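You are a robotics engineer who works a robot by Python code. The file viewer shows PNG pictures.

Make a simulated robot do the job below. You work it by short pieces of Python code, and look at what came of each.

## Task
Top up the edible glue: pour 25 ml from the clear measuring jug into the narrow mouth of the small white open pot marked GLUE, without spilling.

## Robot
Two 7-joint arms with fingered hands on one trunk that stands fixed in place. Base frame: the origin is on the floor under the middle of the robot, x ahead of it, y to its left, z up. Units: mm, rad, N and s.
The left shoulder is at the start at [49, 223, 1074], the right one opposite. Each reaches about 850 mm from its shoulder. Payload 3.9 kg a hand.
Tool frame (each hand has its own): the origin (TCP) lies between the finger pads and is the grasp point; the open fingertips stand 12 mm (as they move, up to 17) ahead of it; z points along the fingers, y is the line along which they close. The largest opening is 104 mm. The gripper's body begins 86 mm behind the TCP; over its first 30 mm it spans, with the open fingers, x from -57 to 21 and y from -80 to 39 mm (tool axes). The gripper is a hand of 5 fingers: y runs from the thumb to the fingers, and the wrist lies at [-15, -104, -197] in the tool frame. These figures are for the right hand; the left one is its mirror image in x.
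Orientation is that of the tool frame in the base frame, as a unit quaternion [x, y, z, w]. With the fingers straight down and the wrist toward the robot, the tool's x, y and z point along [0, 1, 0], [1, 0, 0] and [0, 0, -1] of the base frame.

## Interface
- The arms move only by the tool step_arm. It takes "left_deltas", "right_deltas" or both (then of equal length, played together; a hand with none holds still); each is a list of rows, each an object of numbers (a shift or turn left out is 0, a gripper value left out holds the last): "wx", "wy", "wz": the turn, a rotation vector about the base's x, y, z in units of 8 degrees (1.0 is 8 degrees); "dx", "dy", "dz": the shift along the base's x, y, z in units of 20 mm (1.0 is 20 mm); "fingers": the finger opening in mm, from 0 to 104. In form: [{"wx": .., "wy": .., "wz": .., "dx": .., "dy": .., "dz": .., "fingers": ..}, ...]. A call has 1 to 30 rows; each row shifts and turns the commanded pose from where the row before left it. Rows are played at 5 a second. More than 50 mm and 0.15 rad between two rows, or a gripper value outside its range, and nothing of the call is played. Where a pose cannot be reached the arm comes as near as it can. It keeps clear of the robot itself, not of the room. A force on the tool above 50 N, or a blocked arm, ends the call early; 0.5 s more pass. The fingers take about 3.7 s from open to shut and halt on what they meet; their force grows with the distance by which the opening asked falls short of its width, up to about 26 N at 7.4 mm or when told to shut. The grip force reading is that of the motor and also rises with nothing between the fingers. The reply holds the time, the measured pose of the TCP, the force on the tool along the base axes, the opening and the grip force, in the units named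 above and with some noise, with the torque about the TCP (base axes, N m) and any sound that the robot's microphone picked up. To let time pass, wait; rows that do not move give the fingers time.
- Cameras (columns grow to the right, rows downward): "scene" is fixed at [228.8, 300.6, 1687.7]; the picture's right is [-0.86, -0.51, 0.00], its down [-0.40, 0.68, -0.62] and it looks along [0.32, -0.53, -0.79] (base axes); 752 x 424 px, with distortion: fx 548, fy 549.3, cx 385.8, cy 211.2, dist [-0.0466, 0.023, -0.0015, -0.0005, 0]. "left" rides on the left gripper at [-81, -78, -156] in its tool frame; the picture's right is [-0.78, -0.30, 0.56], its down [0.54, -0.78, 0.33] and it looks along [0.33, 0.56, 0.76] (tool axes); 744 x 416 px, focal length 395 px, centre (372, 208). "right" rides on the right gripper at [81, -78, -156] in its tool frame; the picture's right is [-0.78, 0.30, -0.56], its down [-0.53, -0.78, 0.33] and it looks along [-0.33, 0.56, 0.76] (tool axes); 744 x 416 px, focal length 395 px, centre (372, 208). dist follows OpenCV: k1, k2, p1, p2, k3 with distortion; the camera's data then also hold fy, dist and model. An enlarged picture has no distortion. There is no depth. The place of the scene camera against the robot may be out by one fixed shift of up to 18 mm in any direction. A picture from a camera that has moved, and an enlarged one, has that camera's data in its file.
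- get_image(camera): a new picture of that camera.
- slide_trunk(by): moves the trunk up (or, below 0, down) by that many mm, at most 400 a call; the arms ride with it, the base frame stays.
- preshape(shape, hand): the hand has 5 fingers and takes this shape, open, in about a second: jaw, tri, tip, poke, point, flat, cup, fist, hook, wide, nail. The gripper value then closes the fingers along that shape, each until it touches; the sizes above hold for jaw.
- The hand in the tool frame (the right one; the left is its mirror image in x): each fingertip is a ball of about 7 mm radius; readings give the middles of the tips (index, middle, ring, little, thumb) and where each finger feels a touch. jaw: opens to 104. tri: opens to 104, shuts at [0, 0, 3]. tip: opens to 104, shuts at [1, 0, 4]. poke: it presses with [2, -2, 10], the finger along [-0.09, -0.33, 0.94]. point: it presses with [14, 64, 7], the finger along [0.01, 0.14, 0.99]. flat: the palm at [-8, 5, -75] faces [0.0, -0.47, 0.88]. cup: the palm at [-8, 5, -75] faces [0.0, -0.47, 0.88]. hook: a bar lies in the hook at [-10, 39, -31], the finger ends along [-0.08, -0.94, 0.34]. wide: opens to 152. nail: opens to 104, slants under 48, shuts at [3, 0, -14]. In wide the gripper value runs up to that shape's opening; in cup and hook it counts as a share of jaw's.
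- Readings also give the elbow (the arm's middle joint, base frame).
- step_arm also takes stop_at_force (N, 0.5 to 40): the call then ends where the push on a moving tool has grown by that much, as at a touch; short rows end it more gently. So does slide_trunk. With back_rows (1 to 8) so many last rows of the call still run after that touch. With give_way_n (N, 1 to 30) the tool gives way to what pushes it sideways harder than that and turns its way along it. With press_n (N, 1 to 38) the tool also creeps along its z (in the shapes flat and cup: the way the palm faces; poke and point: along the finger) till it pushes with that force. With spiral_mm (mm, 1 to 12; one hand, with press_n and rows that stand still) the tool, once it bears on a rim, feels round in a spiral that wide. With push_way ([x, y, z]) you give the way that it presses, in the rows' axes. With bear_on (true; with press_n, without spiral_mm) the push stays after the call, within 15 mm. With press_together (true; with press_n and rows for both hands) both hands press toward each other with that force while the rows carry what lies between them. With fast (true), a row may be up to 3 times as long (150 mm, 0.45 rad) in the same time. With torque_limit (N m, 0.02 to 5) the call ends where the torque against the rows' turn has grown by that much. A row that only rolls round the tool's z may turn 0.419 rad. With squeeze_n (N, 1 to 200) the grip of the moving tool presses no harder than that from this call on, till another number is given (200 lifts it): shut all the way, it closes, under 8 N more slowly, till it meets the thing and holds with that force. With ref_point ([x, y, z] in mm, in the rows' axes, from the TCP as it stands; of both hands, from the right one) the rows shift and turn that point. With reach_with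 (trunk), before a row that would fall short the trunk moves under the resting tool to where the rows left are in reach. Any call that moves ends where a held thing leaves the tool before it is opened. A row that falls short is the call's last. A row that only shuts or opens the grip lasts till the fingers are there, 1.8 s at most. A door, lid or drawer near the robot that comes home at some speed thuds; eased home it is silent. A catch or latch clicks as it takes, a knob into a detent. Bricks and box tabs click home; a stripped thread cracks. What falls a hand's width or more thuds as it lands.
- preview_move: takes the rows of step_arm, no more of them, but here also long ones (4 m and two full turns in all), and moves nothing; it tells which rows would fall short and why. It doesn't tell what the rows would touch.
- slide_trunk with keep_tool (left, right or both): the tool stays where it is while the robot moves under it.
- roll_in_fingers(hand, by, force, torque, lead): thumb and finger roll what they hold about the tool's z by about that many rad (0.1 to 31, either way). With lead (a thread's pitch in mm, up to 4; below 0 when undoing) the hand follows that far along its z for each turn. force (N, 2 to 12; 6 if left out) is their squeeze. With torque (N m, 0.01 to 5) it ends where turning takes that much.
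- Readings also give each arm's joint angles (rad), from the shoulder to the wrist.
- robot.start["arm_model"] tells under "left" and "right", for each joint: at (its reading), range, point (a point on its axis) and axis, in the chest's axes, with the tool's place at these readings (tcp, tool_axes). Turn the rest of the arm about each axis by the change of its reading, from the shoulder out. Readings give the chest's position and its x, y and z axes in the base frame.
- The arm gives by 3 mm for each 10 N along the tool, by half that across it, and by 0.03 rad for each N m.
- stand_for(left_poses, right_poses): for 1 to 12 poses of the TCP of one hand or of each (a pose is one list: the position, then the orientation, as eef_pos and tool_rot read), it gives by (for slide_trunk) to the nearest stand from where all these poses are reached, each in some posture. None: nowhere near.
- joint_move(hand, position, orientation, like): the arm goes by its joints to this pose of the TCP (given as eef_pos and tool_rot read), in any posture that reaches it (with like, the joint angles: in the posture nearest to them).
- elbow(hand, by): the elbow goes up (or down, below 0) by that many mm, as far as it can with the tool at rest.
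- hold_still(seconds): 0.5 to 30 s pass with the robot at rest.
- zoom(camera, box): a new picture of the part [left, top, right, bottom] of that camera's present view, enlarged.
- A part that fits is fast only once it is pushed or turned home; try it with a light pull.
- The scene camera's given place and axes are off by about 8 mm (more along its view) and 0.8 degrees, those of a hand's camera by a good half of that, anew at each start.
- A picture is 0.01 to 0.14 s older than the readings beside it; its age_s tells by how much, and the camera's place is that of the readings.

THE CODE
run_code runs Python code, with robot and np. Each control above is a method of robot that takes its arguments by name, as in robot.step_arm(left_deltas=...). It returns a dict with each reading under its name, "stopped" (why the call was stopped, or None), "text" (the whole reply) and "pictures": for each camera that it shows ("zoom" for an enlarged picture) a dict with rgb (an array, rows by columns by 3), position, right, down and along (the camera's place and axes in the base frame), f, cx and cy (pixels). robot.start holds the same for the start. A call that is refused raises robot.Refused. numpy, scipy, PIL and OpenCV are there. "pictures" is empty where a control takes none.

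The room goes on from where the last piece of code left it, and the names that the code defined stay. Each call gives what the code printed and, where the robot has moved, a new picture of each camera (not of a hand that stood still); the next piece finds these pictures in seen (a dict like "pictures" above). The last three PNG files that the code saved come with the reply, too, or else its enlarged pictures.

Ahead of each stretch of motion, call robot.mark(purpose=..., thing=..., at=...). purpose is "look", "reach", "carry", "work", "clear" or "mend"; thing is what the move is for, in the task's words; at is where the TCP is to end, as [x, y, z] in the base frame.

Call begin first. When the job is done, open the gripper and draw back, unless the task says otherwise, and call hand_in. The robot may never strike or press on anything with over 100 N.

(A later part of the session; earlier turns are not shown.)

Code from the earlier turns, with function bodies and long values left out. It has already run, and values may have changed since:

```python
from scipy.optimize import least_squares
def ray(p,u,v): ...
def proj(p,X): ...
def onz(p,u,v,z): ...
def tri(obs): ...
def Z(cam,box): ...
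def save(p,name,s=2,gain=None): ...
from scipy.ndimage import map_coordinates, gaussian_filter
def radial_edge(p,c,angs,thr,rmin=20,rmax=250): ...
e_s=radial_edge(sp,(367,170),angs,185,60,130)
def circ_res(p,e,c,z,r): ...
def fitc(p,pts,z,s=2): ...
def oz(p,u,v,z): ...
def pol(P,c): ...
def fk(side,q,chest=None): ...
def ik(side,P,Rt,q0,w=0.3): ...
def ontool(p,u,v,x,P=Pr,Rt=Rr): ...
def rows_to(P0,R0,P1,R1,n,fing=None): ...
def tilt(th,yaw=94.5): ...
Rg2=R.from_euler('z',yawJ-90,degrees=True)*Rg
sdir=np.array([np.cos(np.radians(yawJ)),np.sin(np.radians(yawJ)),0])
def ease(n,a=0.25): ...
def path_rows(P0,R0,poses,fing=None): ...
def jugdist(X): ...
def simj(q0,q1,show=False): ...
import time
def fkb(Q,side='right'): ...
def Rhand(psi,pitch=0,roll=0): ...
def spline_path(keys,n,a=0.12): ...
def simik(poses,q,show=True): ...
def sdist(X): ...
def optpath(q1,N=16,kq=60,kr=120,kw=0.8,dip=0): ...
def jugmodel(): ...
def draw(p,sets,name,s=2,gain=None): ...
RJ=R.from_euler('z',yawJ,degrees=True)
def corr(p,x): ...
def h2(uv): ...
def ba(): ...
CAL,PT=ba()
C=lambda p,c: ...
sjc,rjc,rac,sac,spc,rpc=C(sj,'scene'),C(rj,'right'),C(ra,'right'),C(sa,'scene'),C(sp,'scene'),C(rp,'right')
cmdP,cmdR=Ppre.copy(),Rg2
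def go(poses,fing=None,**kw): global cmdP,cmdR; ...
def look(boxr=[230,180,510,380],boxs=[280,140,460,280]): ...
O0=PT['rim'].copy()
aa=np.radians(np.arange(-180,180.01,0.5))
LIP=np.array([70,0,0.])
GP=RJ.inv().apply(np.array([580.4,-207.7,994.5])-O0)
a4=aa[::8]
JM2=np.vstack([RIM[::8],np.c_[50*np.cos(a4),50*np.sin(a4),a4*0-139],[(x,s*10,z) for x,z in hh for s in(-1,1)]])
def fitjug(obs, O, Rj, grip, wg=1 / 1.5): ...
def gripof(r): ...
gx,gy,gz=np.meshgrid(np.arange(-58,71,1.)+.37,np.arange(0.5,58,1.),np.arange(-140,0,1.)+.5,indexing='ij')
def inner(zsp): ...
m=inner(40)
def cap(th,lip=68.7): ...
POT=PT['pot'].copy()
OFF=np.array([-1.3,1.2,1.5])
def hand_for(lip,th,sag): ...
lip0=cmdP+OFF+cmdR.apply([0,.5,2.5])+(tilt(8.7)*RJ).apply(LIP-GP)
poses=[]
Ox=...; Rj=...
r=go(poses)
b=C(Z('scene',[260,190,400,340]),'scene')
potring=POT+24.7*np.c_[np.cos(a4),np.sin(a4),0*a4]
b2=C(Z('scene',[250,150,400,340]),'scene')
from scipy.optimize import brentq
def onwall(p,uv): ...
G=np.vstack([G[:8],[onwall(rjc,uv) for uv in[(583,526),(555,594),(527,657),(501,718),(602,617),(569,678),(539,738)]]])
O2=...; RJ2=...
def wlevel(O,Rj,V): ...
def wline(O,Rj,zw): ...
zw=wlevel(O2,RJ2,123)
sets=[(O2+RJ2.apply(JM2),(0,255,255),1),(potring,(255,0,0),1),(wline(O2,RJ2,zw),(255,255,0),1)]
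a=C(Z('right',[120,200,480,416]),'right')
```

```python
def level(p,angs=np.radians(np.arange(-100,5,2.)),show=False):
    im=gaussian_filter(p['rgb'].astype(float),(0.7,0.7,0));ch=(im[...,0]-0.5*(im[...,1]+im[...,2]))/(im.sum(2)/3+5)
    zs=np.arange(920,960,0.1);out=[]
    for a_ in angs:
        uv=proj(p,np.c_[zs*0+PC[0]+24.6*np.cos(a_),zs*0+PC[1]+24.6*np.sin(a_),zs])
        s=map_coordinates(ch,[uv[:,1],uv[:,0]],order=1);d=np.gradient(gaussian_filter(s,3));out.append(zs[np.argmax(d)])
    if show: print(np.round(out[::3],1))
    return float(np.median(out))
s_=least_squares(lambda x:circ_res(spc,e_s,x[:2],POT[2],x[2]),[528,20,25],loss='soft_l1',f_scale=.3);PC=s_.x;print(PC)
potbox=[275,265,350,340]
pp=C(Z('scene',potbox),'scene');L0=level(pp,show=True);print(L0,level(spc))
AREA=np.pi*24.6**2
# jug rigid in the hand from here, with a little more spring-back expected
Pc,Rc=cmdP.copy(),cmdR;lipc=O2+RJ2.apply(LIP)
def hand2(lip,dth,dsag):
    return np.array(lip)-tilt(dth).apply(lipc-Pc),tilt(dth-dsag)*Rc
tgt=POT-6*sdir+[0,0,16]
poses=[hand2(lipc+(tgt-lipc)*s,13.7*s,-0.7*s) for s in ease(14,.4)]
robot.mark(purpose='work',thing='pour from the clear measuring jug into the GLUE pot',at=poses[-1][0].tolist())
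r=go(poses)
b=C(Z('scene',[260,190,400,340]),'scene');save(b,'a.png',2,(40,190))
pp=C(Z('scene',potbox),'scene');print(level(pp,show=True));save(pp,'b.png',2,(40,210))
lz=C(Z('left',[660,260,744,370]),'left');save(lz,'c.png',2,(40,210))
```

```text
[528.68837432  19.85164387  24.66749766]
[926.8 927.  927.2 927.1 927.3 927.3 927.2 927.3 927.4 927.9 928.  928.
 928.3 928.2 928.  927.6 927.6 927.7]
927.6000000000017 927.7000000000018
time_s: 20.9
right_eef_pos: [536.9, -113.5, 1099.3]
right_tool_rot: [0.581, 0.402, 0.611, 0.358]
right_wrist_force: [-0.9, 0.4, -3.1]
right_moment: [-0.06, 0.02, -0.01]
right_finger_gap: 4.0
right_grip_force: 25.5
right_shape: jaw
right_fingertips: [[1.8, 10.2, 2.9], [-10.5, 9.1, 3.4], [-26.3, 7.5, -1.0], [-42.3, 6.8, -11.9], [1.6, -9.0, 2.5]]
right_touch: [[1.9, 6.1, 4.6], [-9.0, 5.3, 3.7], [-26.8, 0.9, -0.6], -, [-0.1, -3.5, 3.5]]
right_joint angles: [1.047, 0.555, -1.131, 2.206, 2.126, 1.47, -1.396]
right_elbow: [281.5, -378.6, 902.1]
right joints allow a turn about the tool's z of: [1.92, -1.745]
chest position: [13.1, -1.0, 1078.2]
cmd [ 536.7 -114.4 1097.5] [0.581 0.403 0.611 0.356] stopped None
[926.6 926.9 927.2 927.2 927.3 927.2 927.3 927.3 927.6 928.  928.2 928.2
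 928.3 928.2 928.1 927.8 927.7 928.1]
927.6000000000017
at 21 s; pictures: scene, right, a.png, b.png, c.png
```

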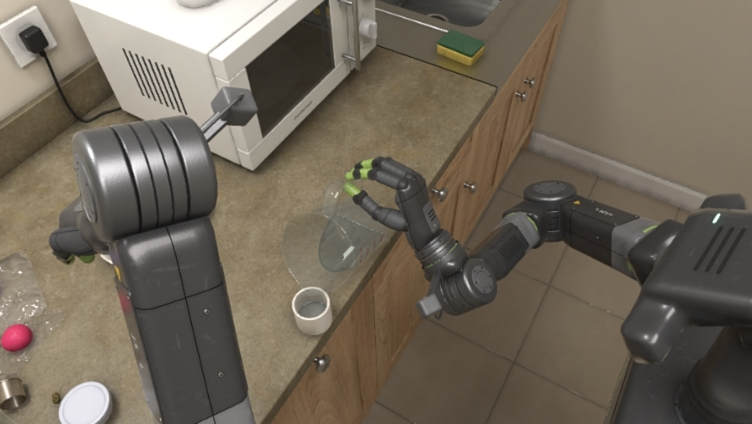

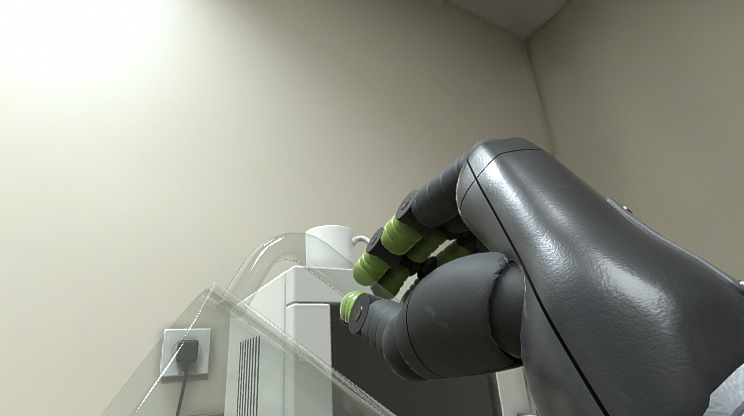

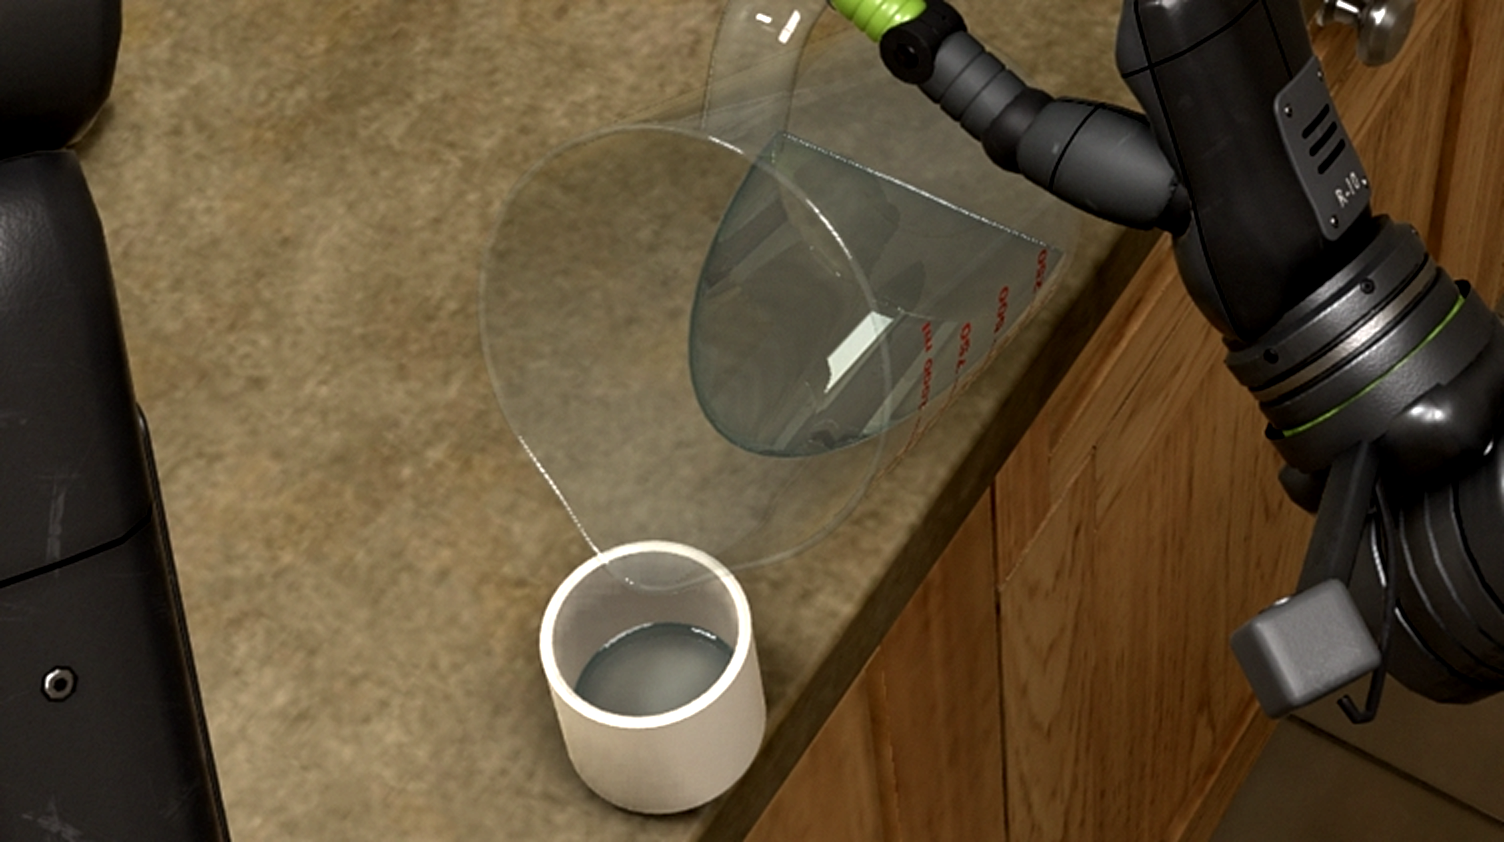

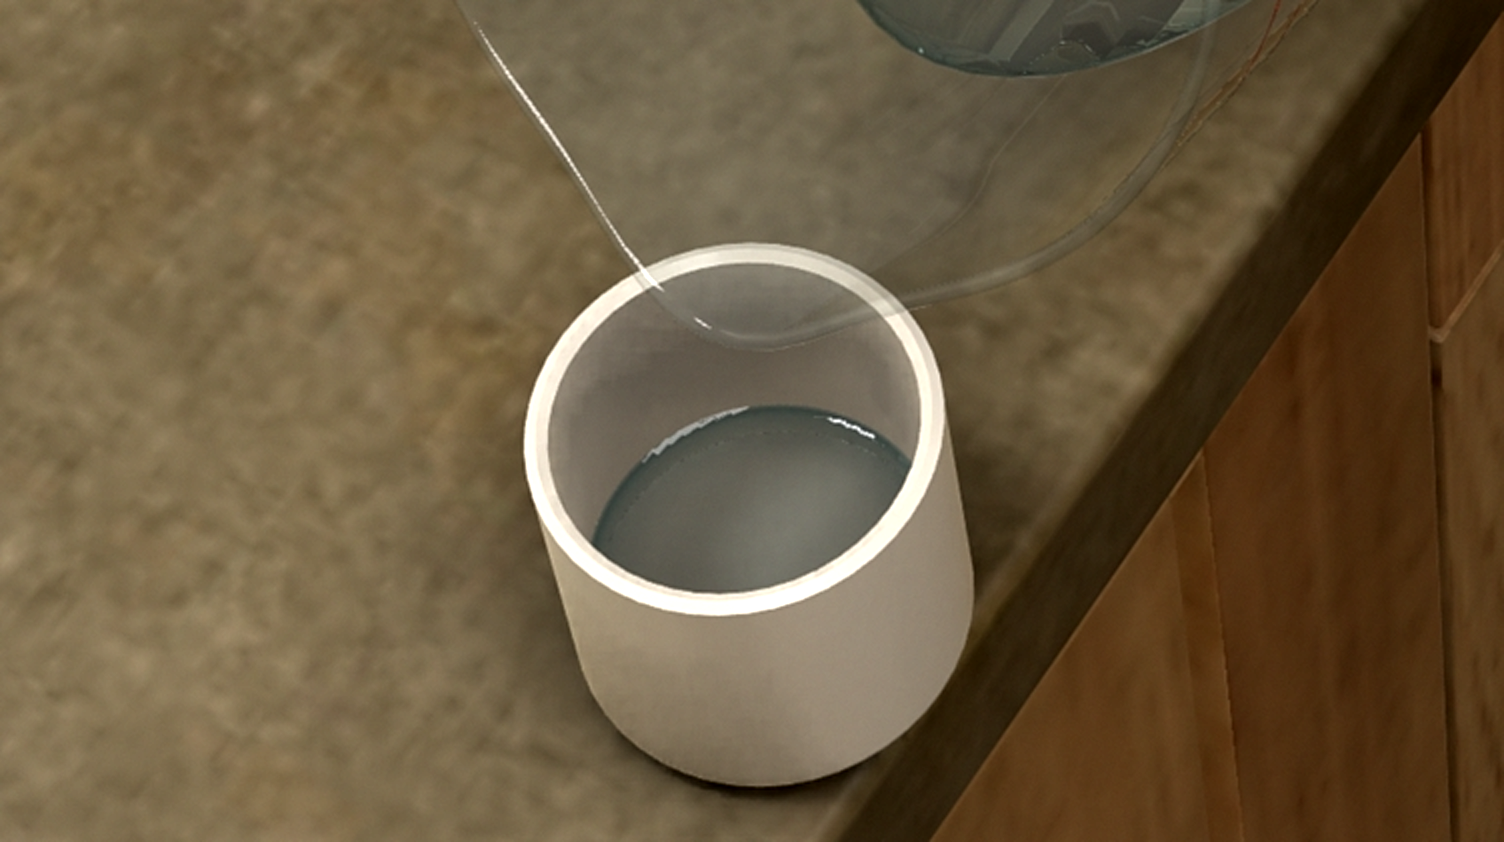

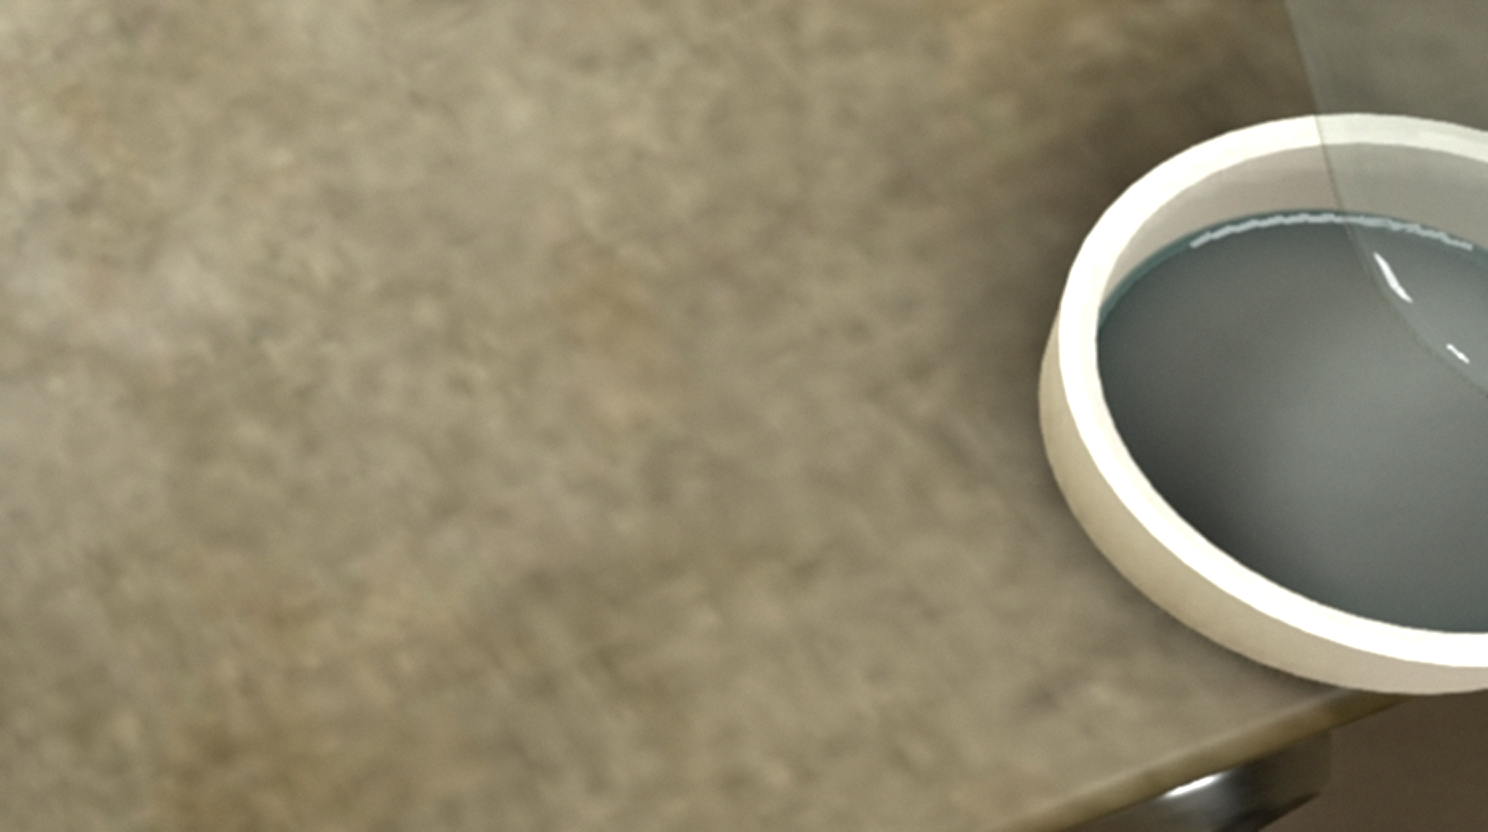

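```python
O3,RJ3=fitjug([(b,[(482,290),(492,225),(530,170),(580,140),(640,127),(715,141),(780,178),(822,217),(860,280),(885,370),(878,465),(845,515),(790,553),(720,575),(660,587),(628,581),(598,551),(560,497),(522,440),(492,375)],{12:(964,345),13:(1002,308),14:(1041,270)}),(lz,[(1293,0),(1322,110),(1355,220),(1400,310),(1480,385)],{})],O2+[0,10,-30],tilt(12)*RJ2,gripof(r))
zw=wlevel(O3,RJ3,120);print(zw)
sets=[(O3+RJ3.apply(JM2),(0,255,255),1),(potring,(255,0,0),1),(wline(O3,RJ3,zw),(255,255,0),1),(O3+RJ3.apply(LIP),(255,0,255),3)]
draw(b,sets,'a.png',gain=(40,190));draw(lz,sets,'b.png',gain=(40,210))
```

```text
res [-1.7  0.9  0.2 -1.2 -0.4 -0.4 -0.2  0.6 -0.9 -1.   2.2  0.5 -0.7 -0.6
 -3.6 -2.2 -2.6 -1.1 -1.5 -1.2 -0.   1.5  0.2  0.3  0.4 -1.8  0.9  1.3
  0.9  1.7  1.7 -0.6 -1.4  1.6]
O [ 531.1  -14.5 1053.8] yaw,tilt,roll [95.3 58.9  1.9] ZYZ [93.1 58.9  1.1] lip [527.8  21.6 993.9] low 939.1
979.416644571909
at 21 s; pictures: a.png, b.png
```

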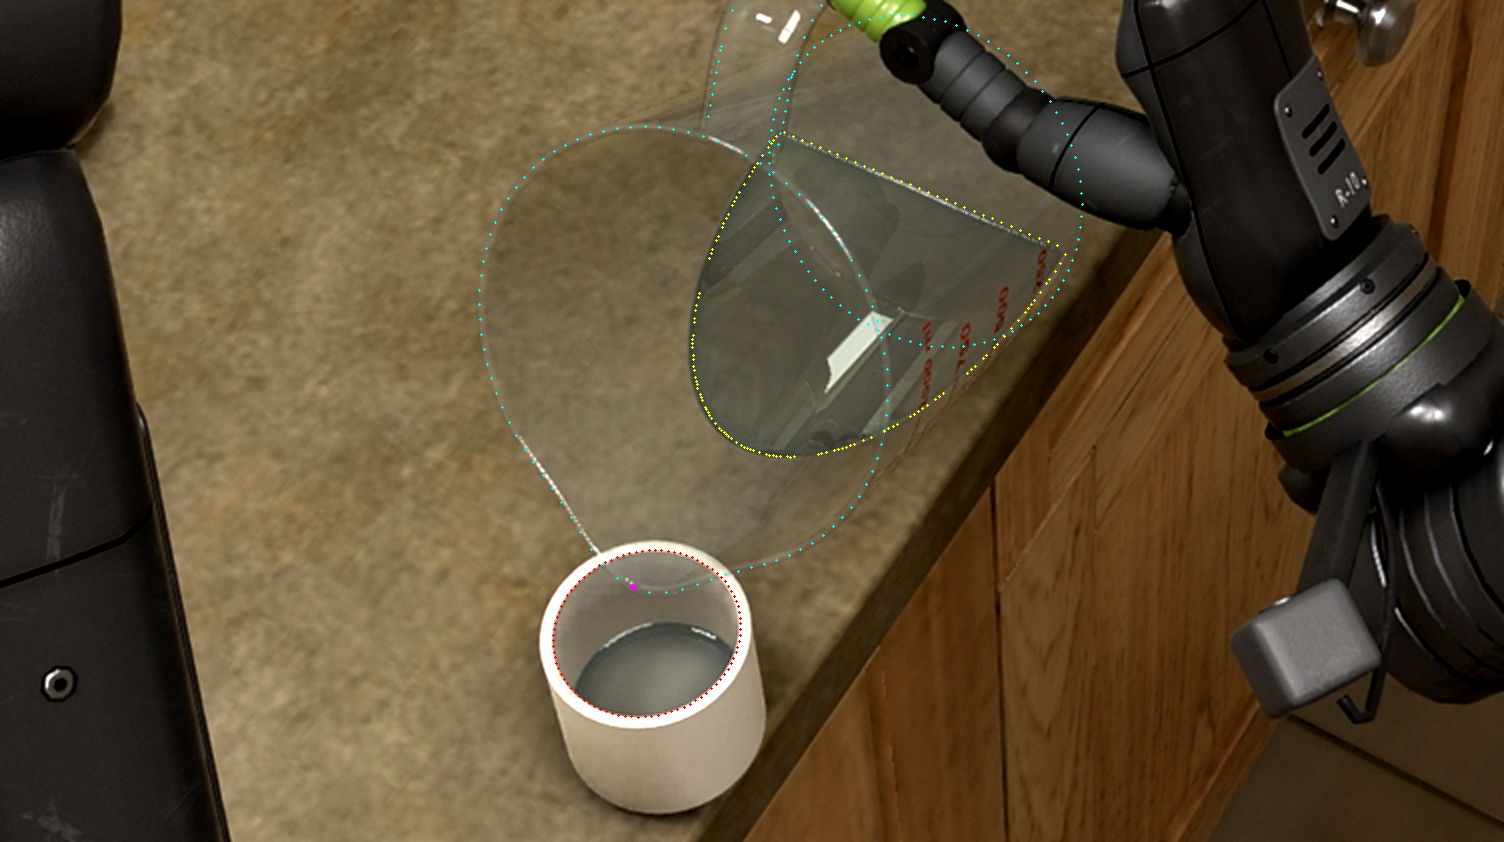

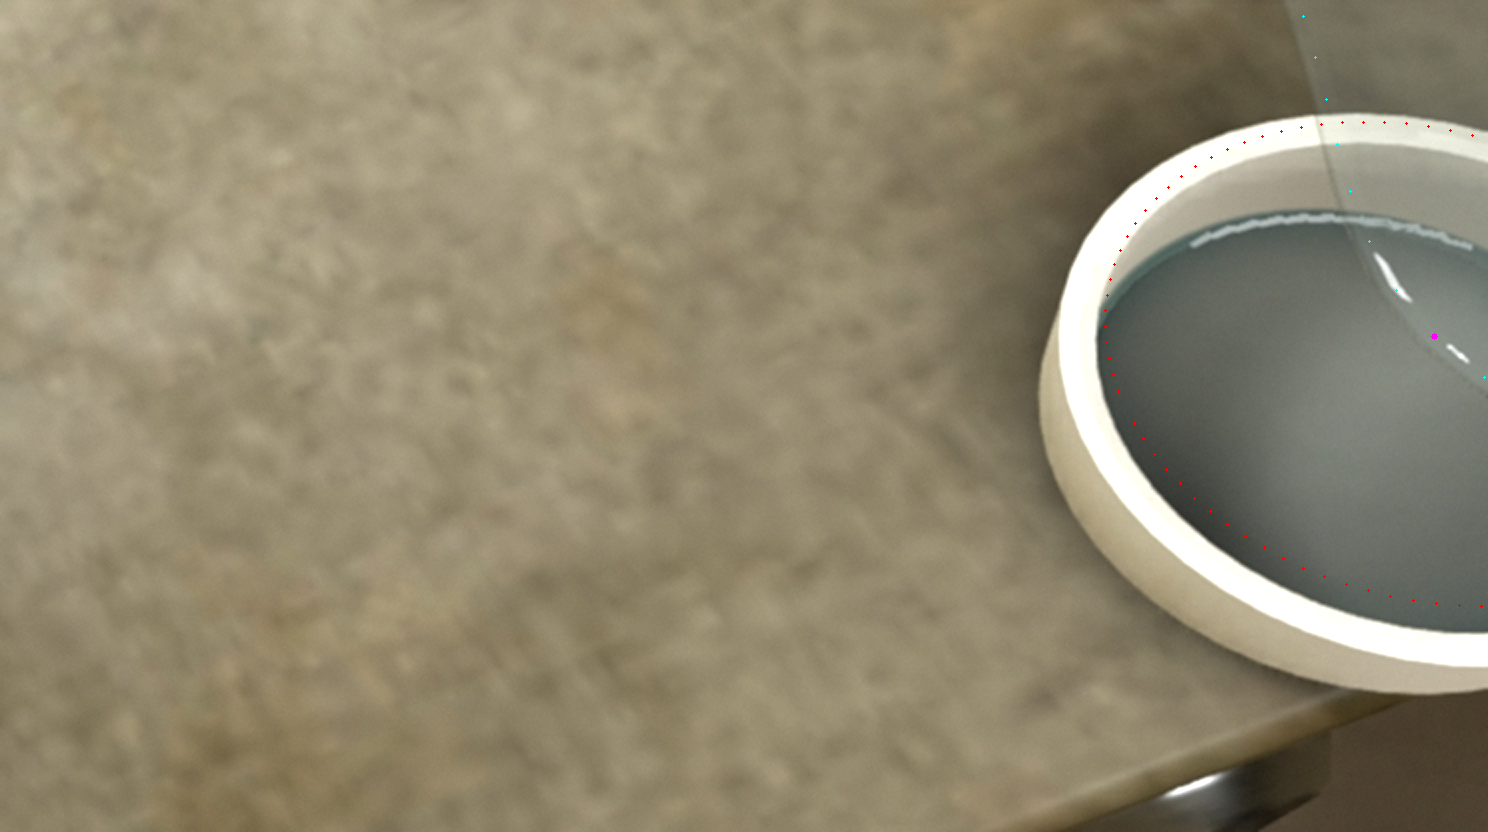

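```python
Pc,Rc=cmdP.copy(),cmdR;lipc=O3+RJ3.apply(LIP)
tgt=POT-6*sdir+[0,0,15]
poses=[hand2(lipc+(tgt-lipc)*s,5.5*s,-2.6*s) for s in ease(10,.4)]
robot.mark(purpose='work',thing='pour from the clear measuring jug into the GLUE pot',at=poses[-1][0].tolist())
r=go(poses)
b=C(Z('scene',[260,190,400,340]),'scene');save(b,'a.png',2,(40,190))
t=time.time();pp=C(Z('scene',potbox),'scene');print(level(pp),time.time()-t);save(pp,'b.png',2,(40,210))
lz=C(Z('left',[660,260,744,370]),'left');save(lz,'c.png',2,(40,210))
```

```text
time_s: 23.0
right_eef_pos: [535.6, -111.4, 1101.5]
right_tool_rot: [0.553, 0.44, 0.586, 0.397]
right_wrist_force: [0.0, -0.5, -1.5]
right_moment: [0.01, 0.03, -0.01]
right_finger_gap: 3.2
right_grip_force: 25.8
right_shape: jaw
right_fingertips: [[8.0, 10.0, 3.7], [-10.5, 9.1, 3.4], [-27.0, 8.3, -0.9], [-42.3, 6.8, -11.9], [1.6, -9.0, 2.5]]
right_touch: [[7.4, 5.7, 4.1], [-11.0, 4.2, 3.3], [-26.6, 2.7, -0.4], -, [0.9, -4.1, 2.5]]
right_joint angles: [1.07, 0.609, -1.157, 2.218, 2.131, 1.4, -1.454]
right_elbow: [278.7, -393.6, 914.5]
right joints allow a turn about the tool's z of: [2.094, -2.094]
chest position: [12.9, -1.1, 1078.2]
cmd [ 537.1 -111.7 1098.1] [0.551 0.443 0.584 0.398] stopped None
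927.4000000000017 4.213930130004883
at 24 s; pictures: scene, right, a.png, b.png, c.png
```

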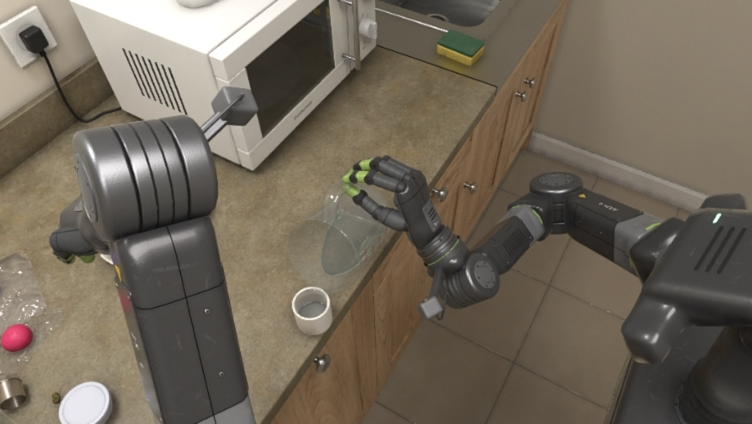

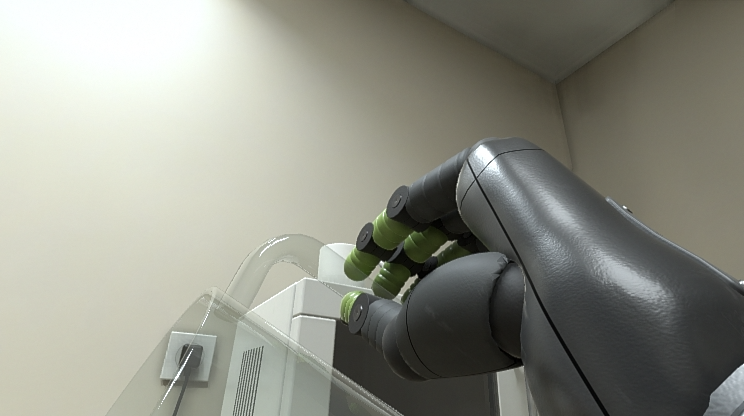

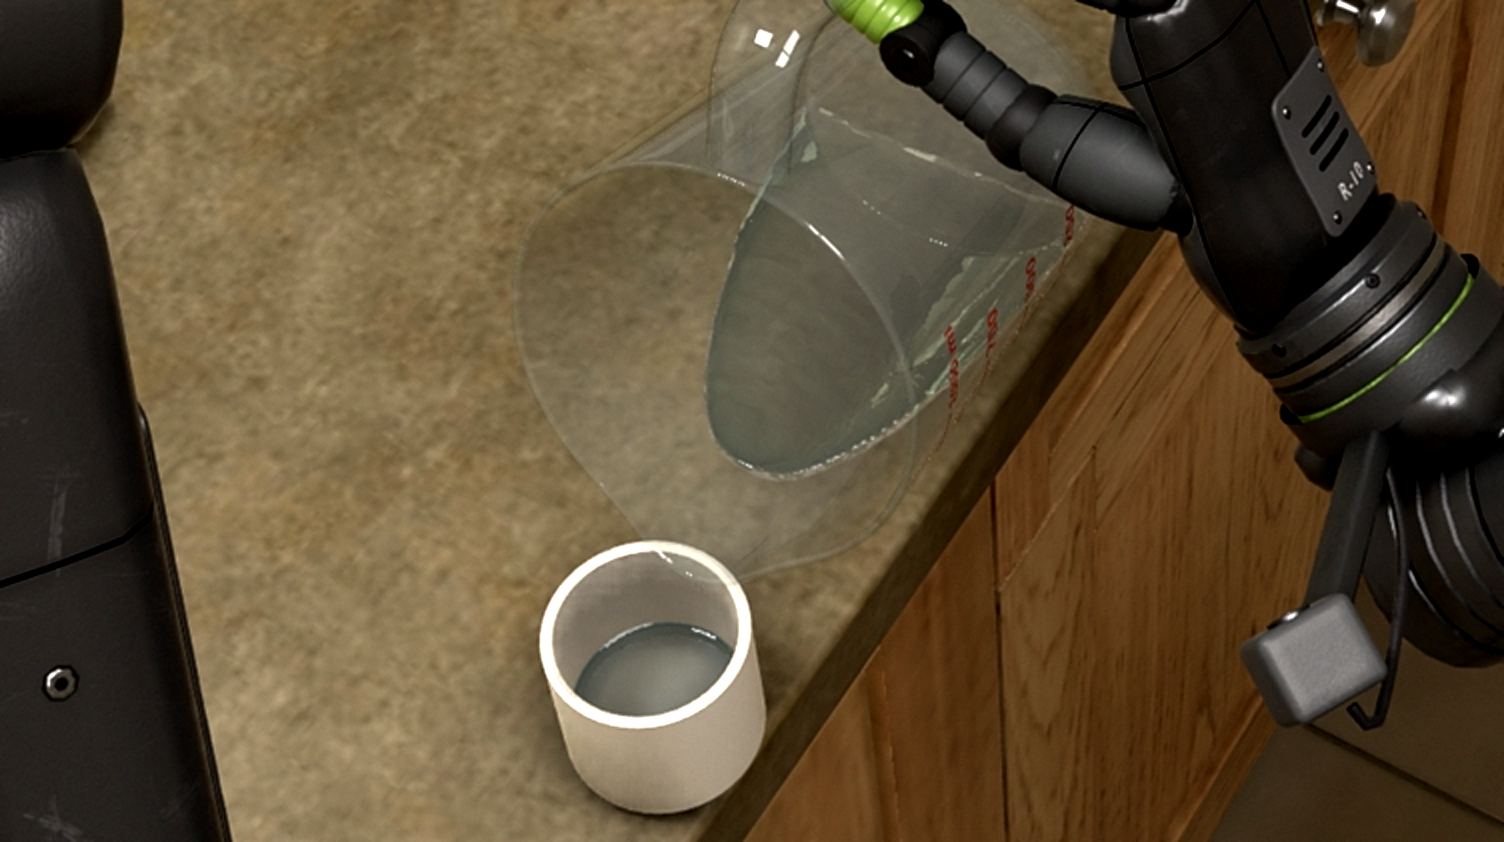

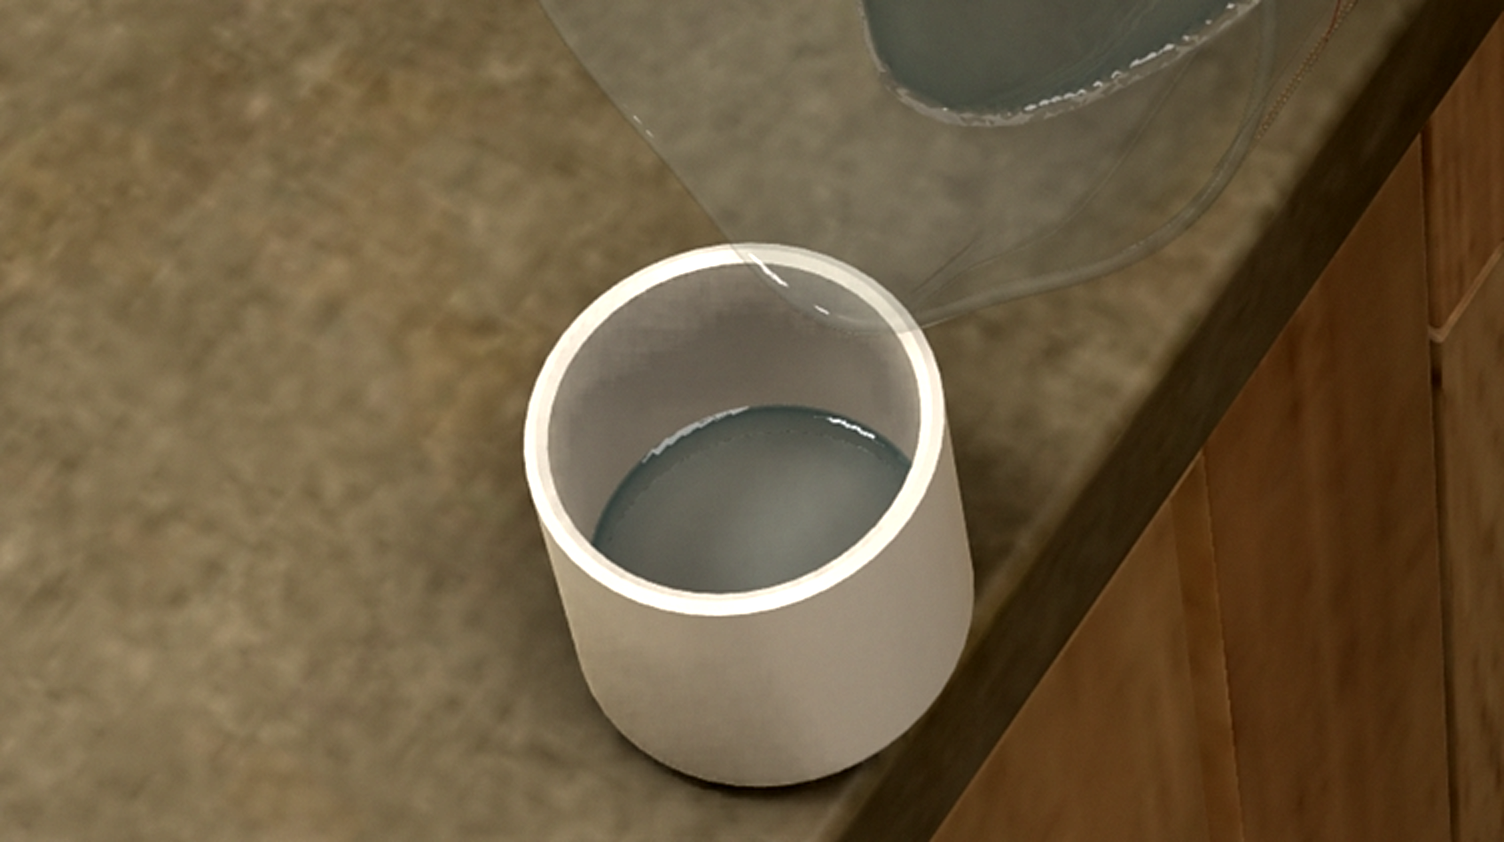

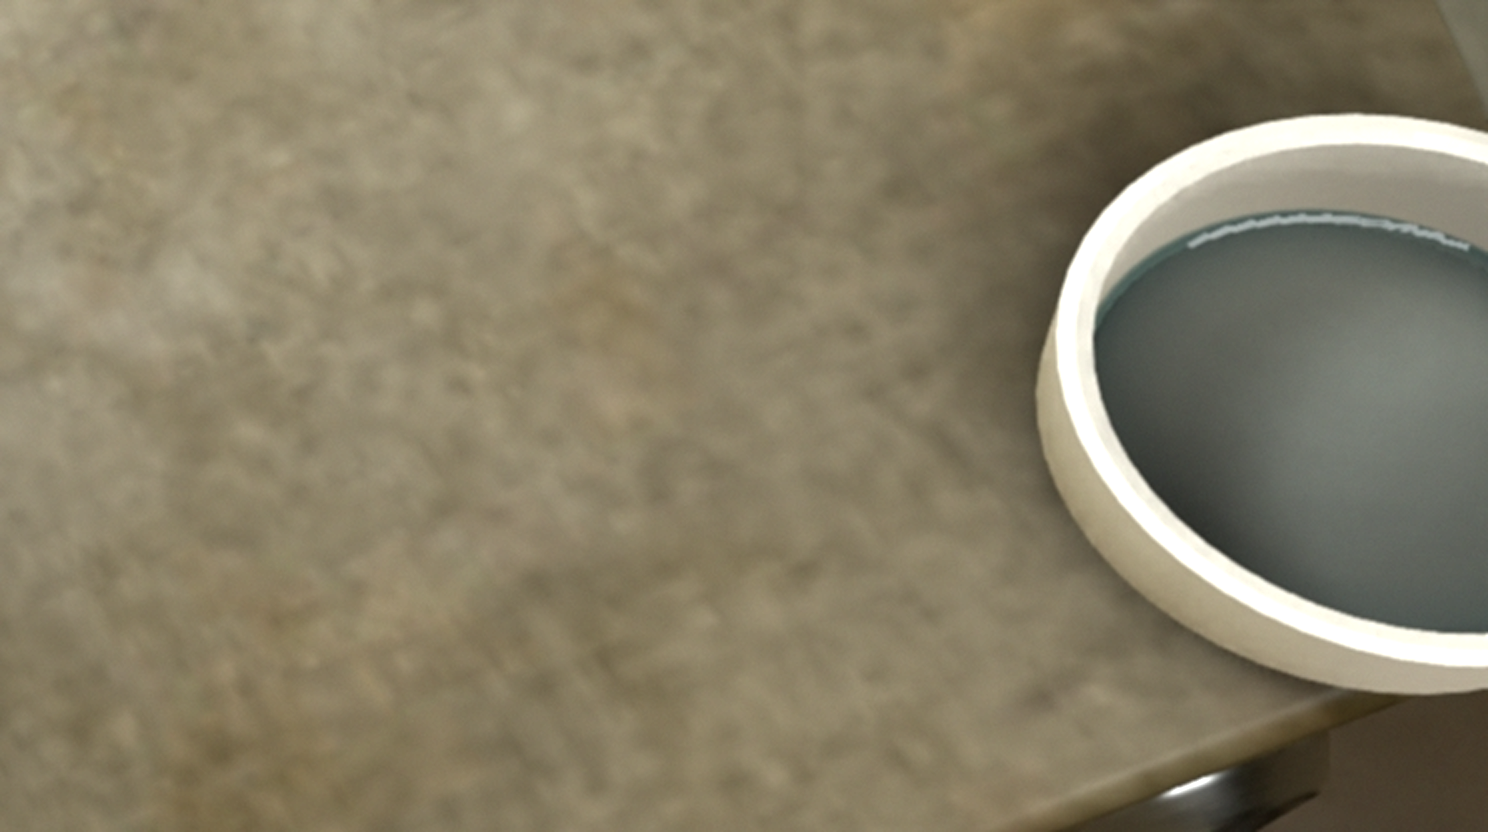

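```python
O4,RJ4=fitjug([(b,[(516,290),(528,230),(565,190),(610,169),(660,165),(730,180),(780,203),(822,240),(870,300),(903,365),(915,440),(903,495),(865,538),(800,563),(745,580),(715,582),(690,574),(660,552),(603,485),(560,428),(528,365)],{12:(991,332),13:(1030,279),14:(1071,224)})],O3+[0,-10,-20],tilt(9)*RJ3,gripof(r))
zw=wlevel(O4,RJ4,120);print(zw)
zz=robot.zoom(camera='scene',box=[260,190,400,340]);print(zz['text'])
bn=C(zz['pictures']['zoom'],'scene')
sets=[(O4+RJ4.apply(JM2),(0,255,255),1),(potring,(255,0,0),1),(wline(O4,RJ4,zw),(255,255,0),1),(O4+RJ4.apply(LIP),(255,0,255),3)]
draw(bn,sets,'a.png',gain=(40,190));draw(lz,sets,'b.png',gain=(40,210))
a=C(Z('right',[150,200,480,416]),'right');draw(a,sets,'c.png',gain=(0,190))
```

```text
res [-0.   1.9  0.2  0.1 -0.2  0.5  2.  -0.2 -1.5 -0.6  0.7  2.2  1.3  0.5
  0.8 -0.5 -1.2 -0.6  0.3 -0.8 -0.3  1.   0.8  0.9 -0.1  0.4 -1.7  0.3
 -1.4  0.3]
O [ 529.1  -22.8 1036.6] yaw,tilt,roll [98.9 69.1  4.4] ZYZ [94.1 69.2  1.7] lip [525.2   1.9 971.2] low 940.5
975.9716835812752
2.80 times; it has an f, cx and cy of its own
at 30 s; pictures: a.png, b.png, c.png
```

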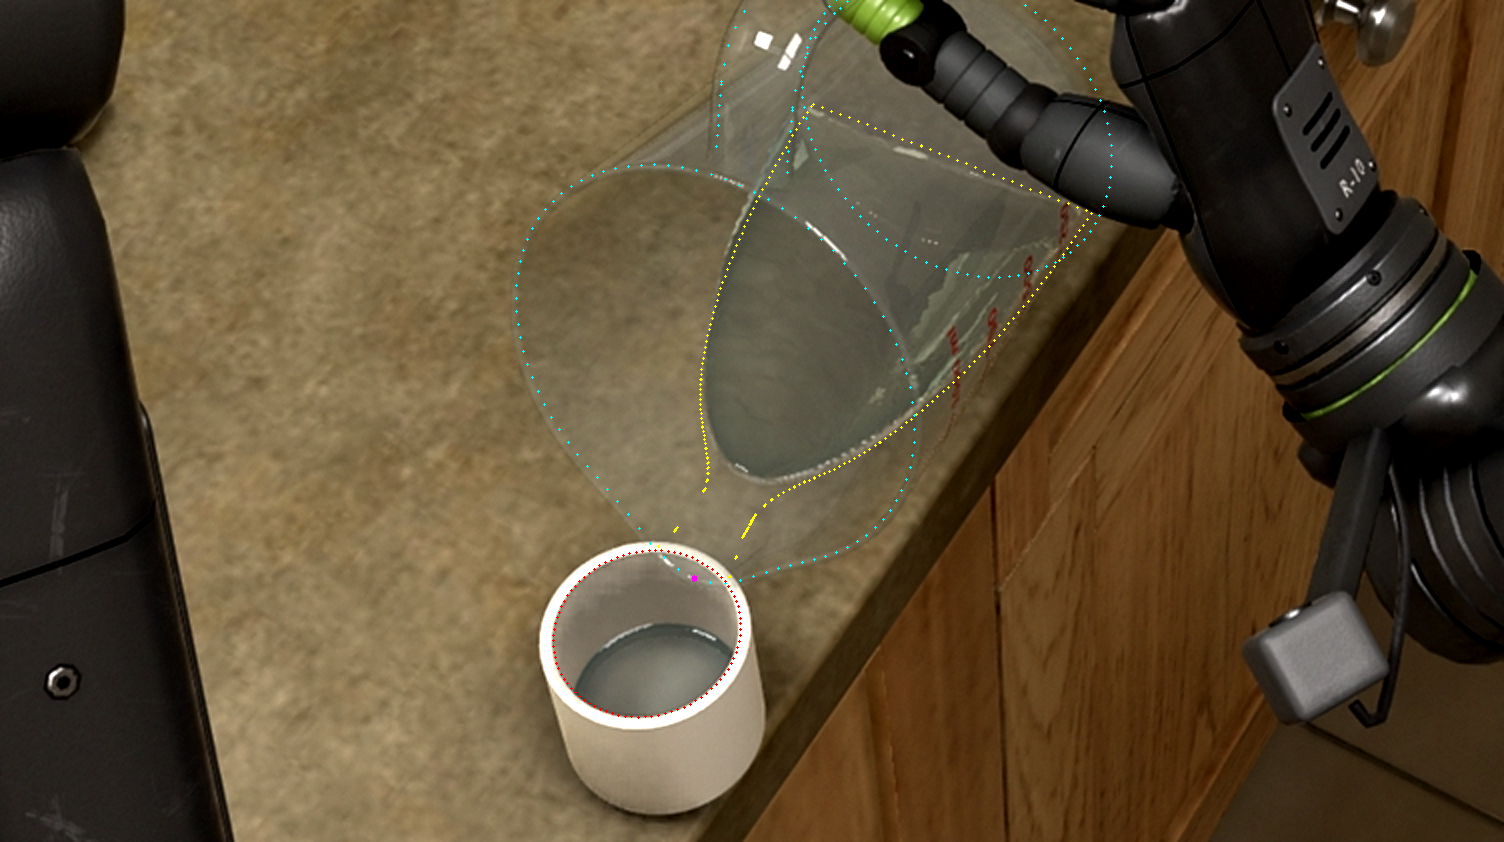

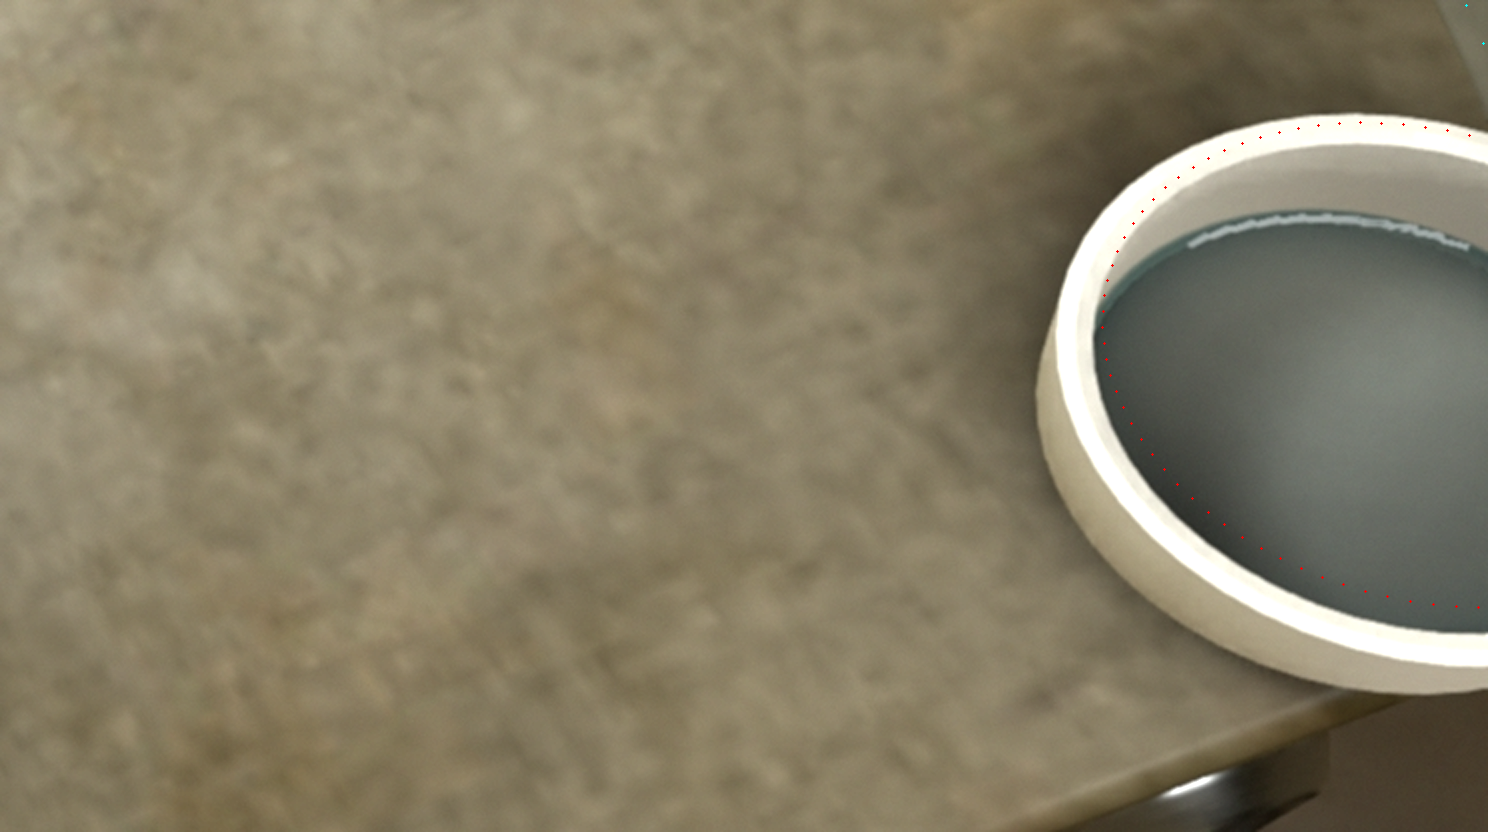

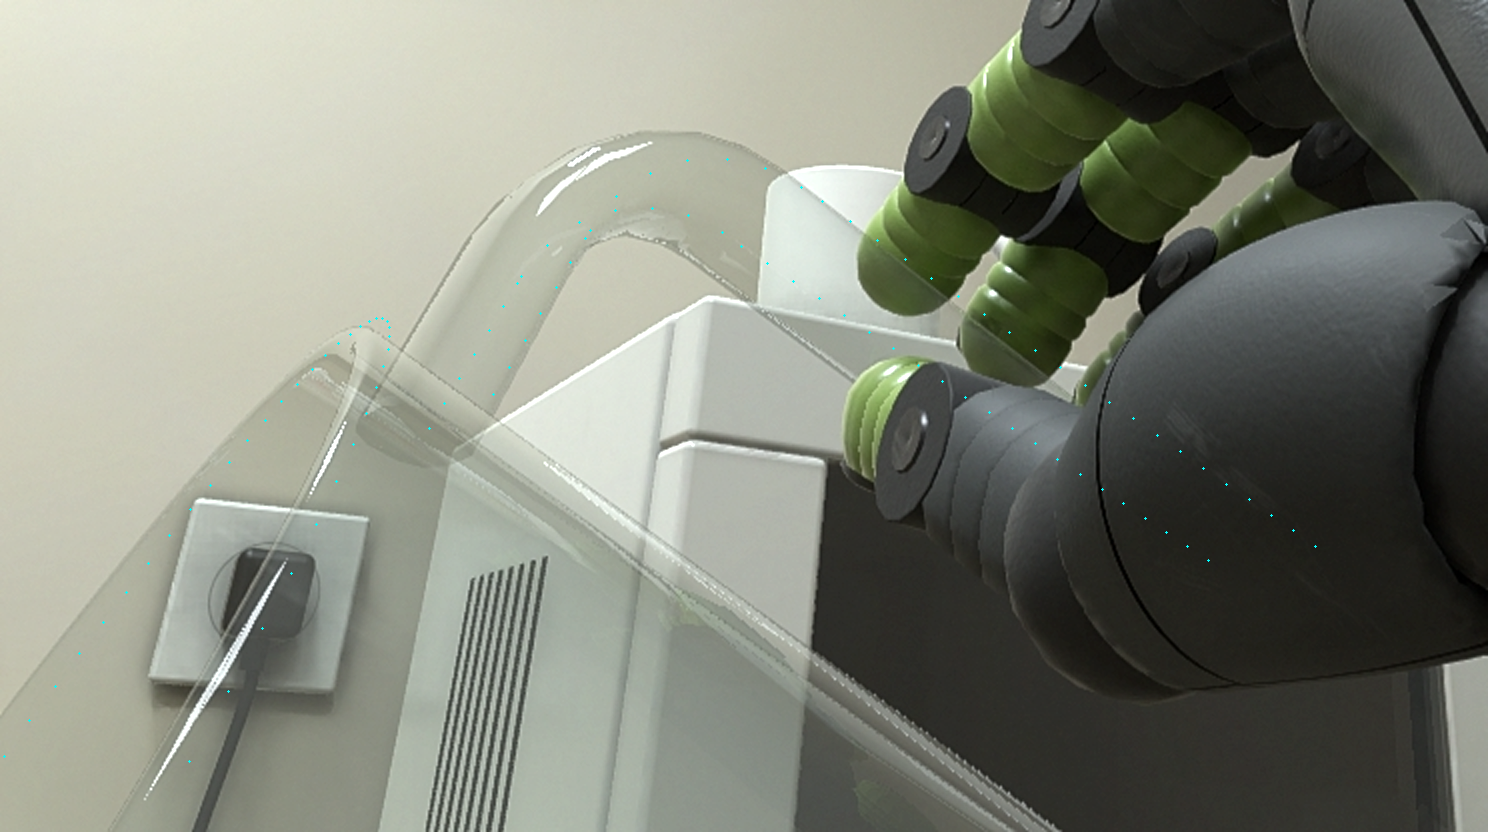

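```python
Pc,Rc=cmdP.copy(),cmdR;lipc=O4+RJ4.apply(LIP)+[0,-0.7,-0.7]
tgt=np.array([528.7,16.5,981])
poses=[]
for s in ease(7,.45):
    lip=lipc+(tgt-lipc)*np.array([s,s,1-(1-s)**2]);poses.append(hand2(lip,0,0))
robot.mark(purpose='work',thing='pour from the clear measuring jug into the GLUE pot',at=poses[-1][0].tolist())
r=go(poses)
zz=robot.zoom(camera='scene',box=[260,190,400,340]);b=C(zz['pictures']['zoom'],'scene');print(zz.keys(),zz.get('time_s'))
save(b,'a.png',2,(40,190))
```

```text
time_s: 31.4
right_eef_pos: [540.2, -95.8, 1110.4]
right_tool_rot: [0.551, 0.445, 0.583, 0.398]
right_wrist_force: [0.5, 1.0, -3.7]
right_moment: [-0.02, 0.03, 0.0]
right_finger_gap: 3.4
right_grip_force: 25.8
right_shape: jaw
right_fingertips: [[7.7, 8.7, 3.0], [-10.7, 8.2, 3.9], [-26.9, 7.1, -0.3], [-42.3, 6.8, -11.9], [0.3, -10.2, 3.3]]
right_touch: [[7.0, 5.2, 3.6], [-11.0, 3.3, 4.0], [-26.9, 1.9, 0.3], -, [-1.1, -4.2, 3.2]]
right_joint angles: [1.1, 0.552, -1.154, 2.196, 2.155, 1.403, -1.506]
right_elbow: [289.5, -379.2, 915.8]
right joints allow a turn about the tool's z of: [1.92, -1.571]
chest position: [13.1, -1.0, 1078.2]
cmd [ 540.5  -96.4 1108.6] [0.551 0.443 0.584 0.398] stopped None
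dict_keys(['stopped', 'text', '2.80 times; it has an f, cx and cy of its own', 'pictures']) None
at 31 s; pictures: scene, right, a.png
```

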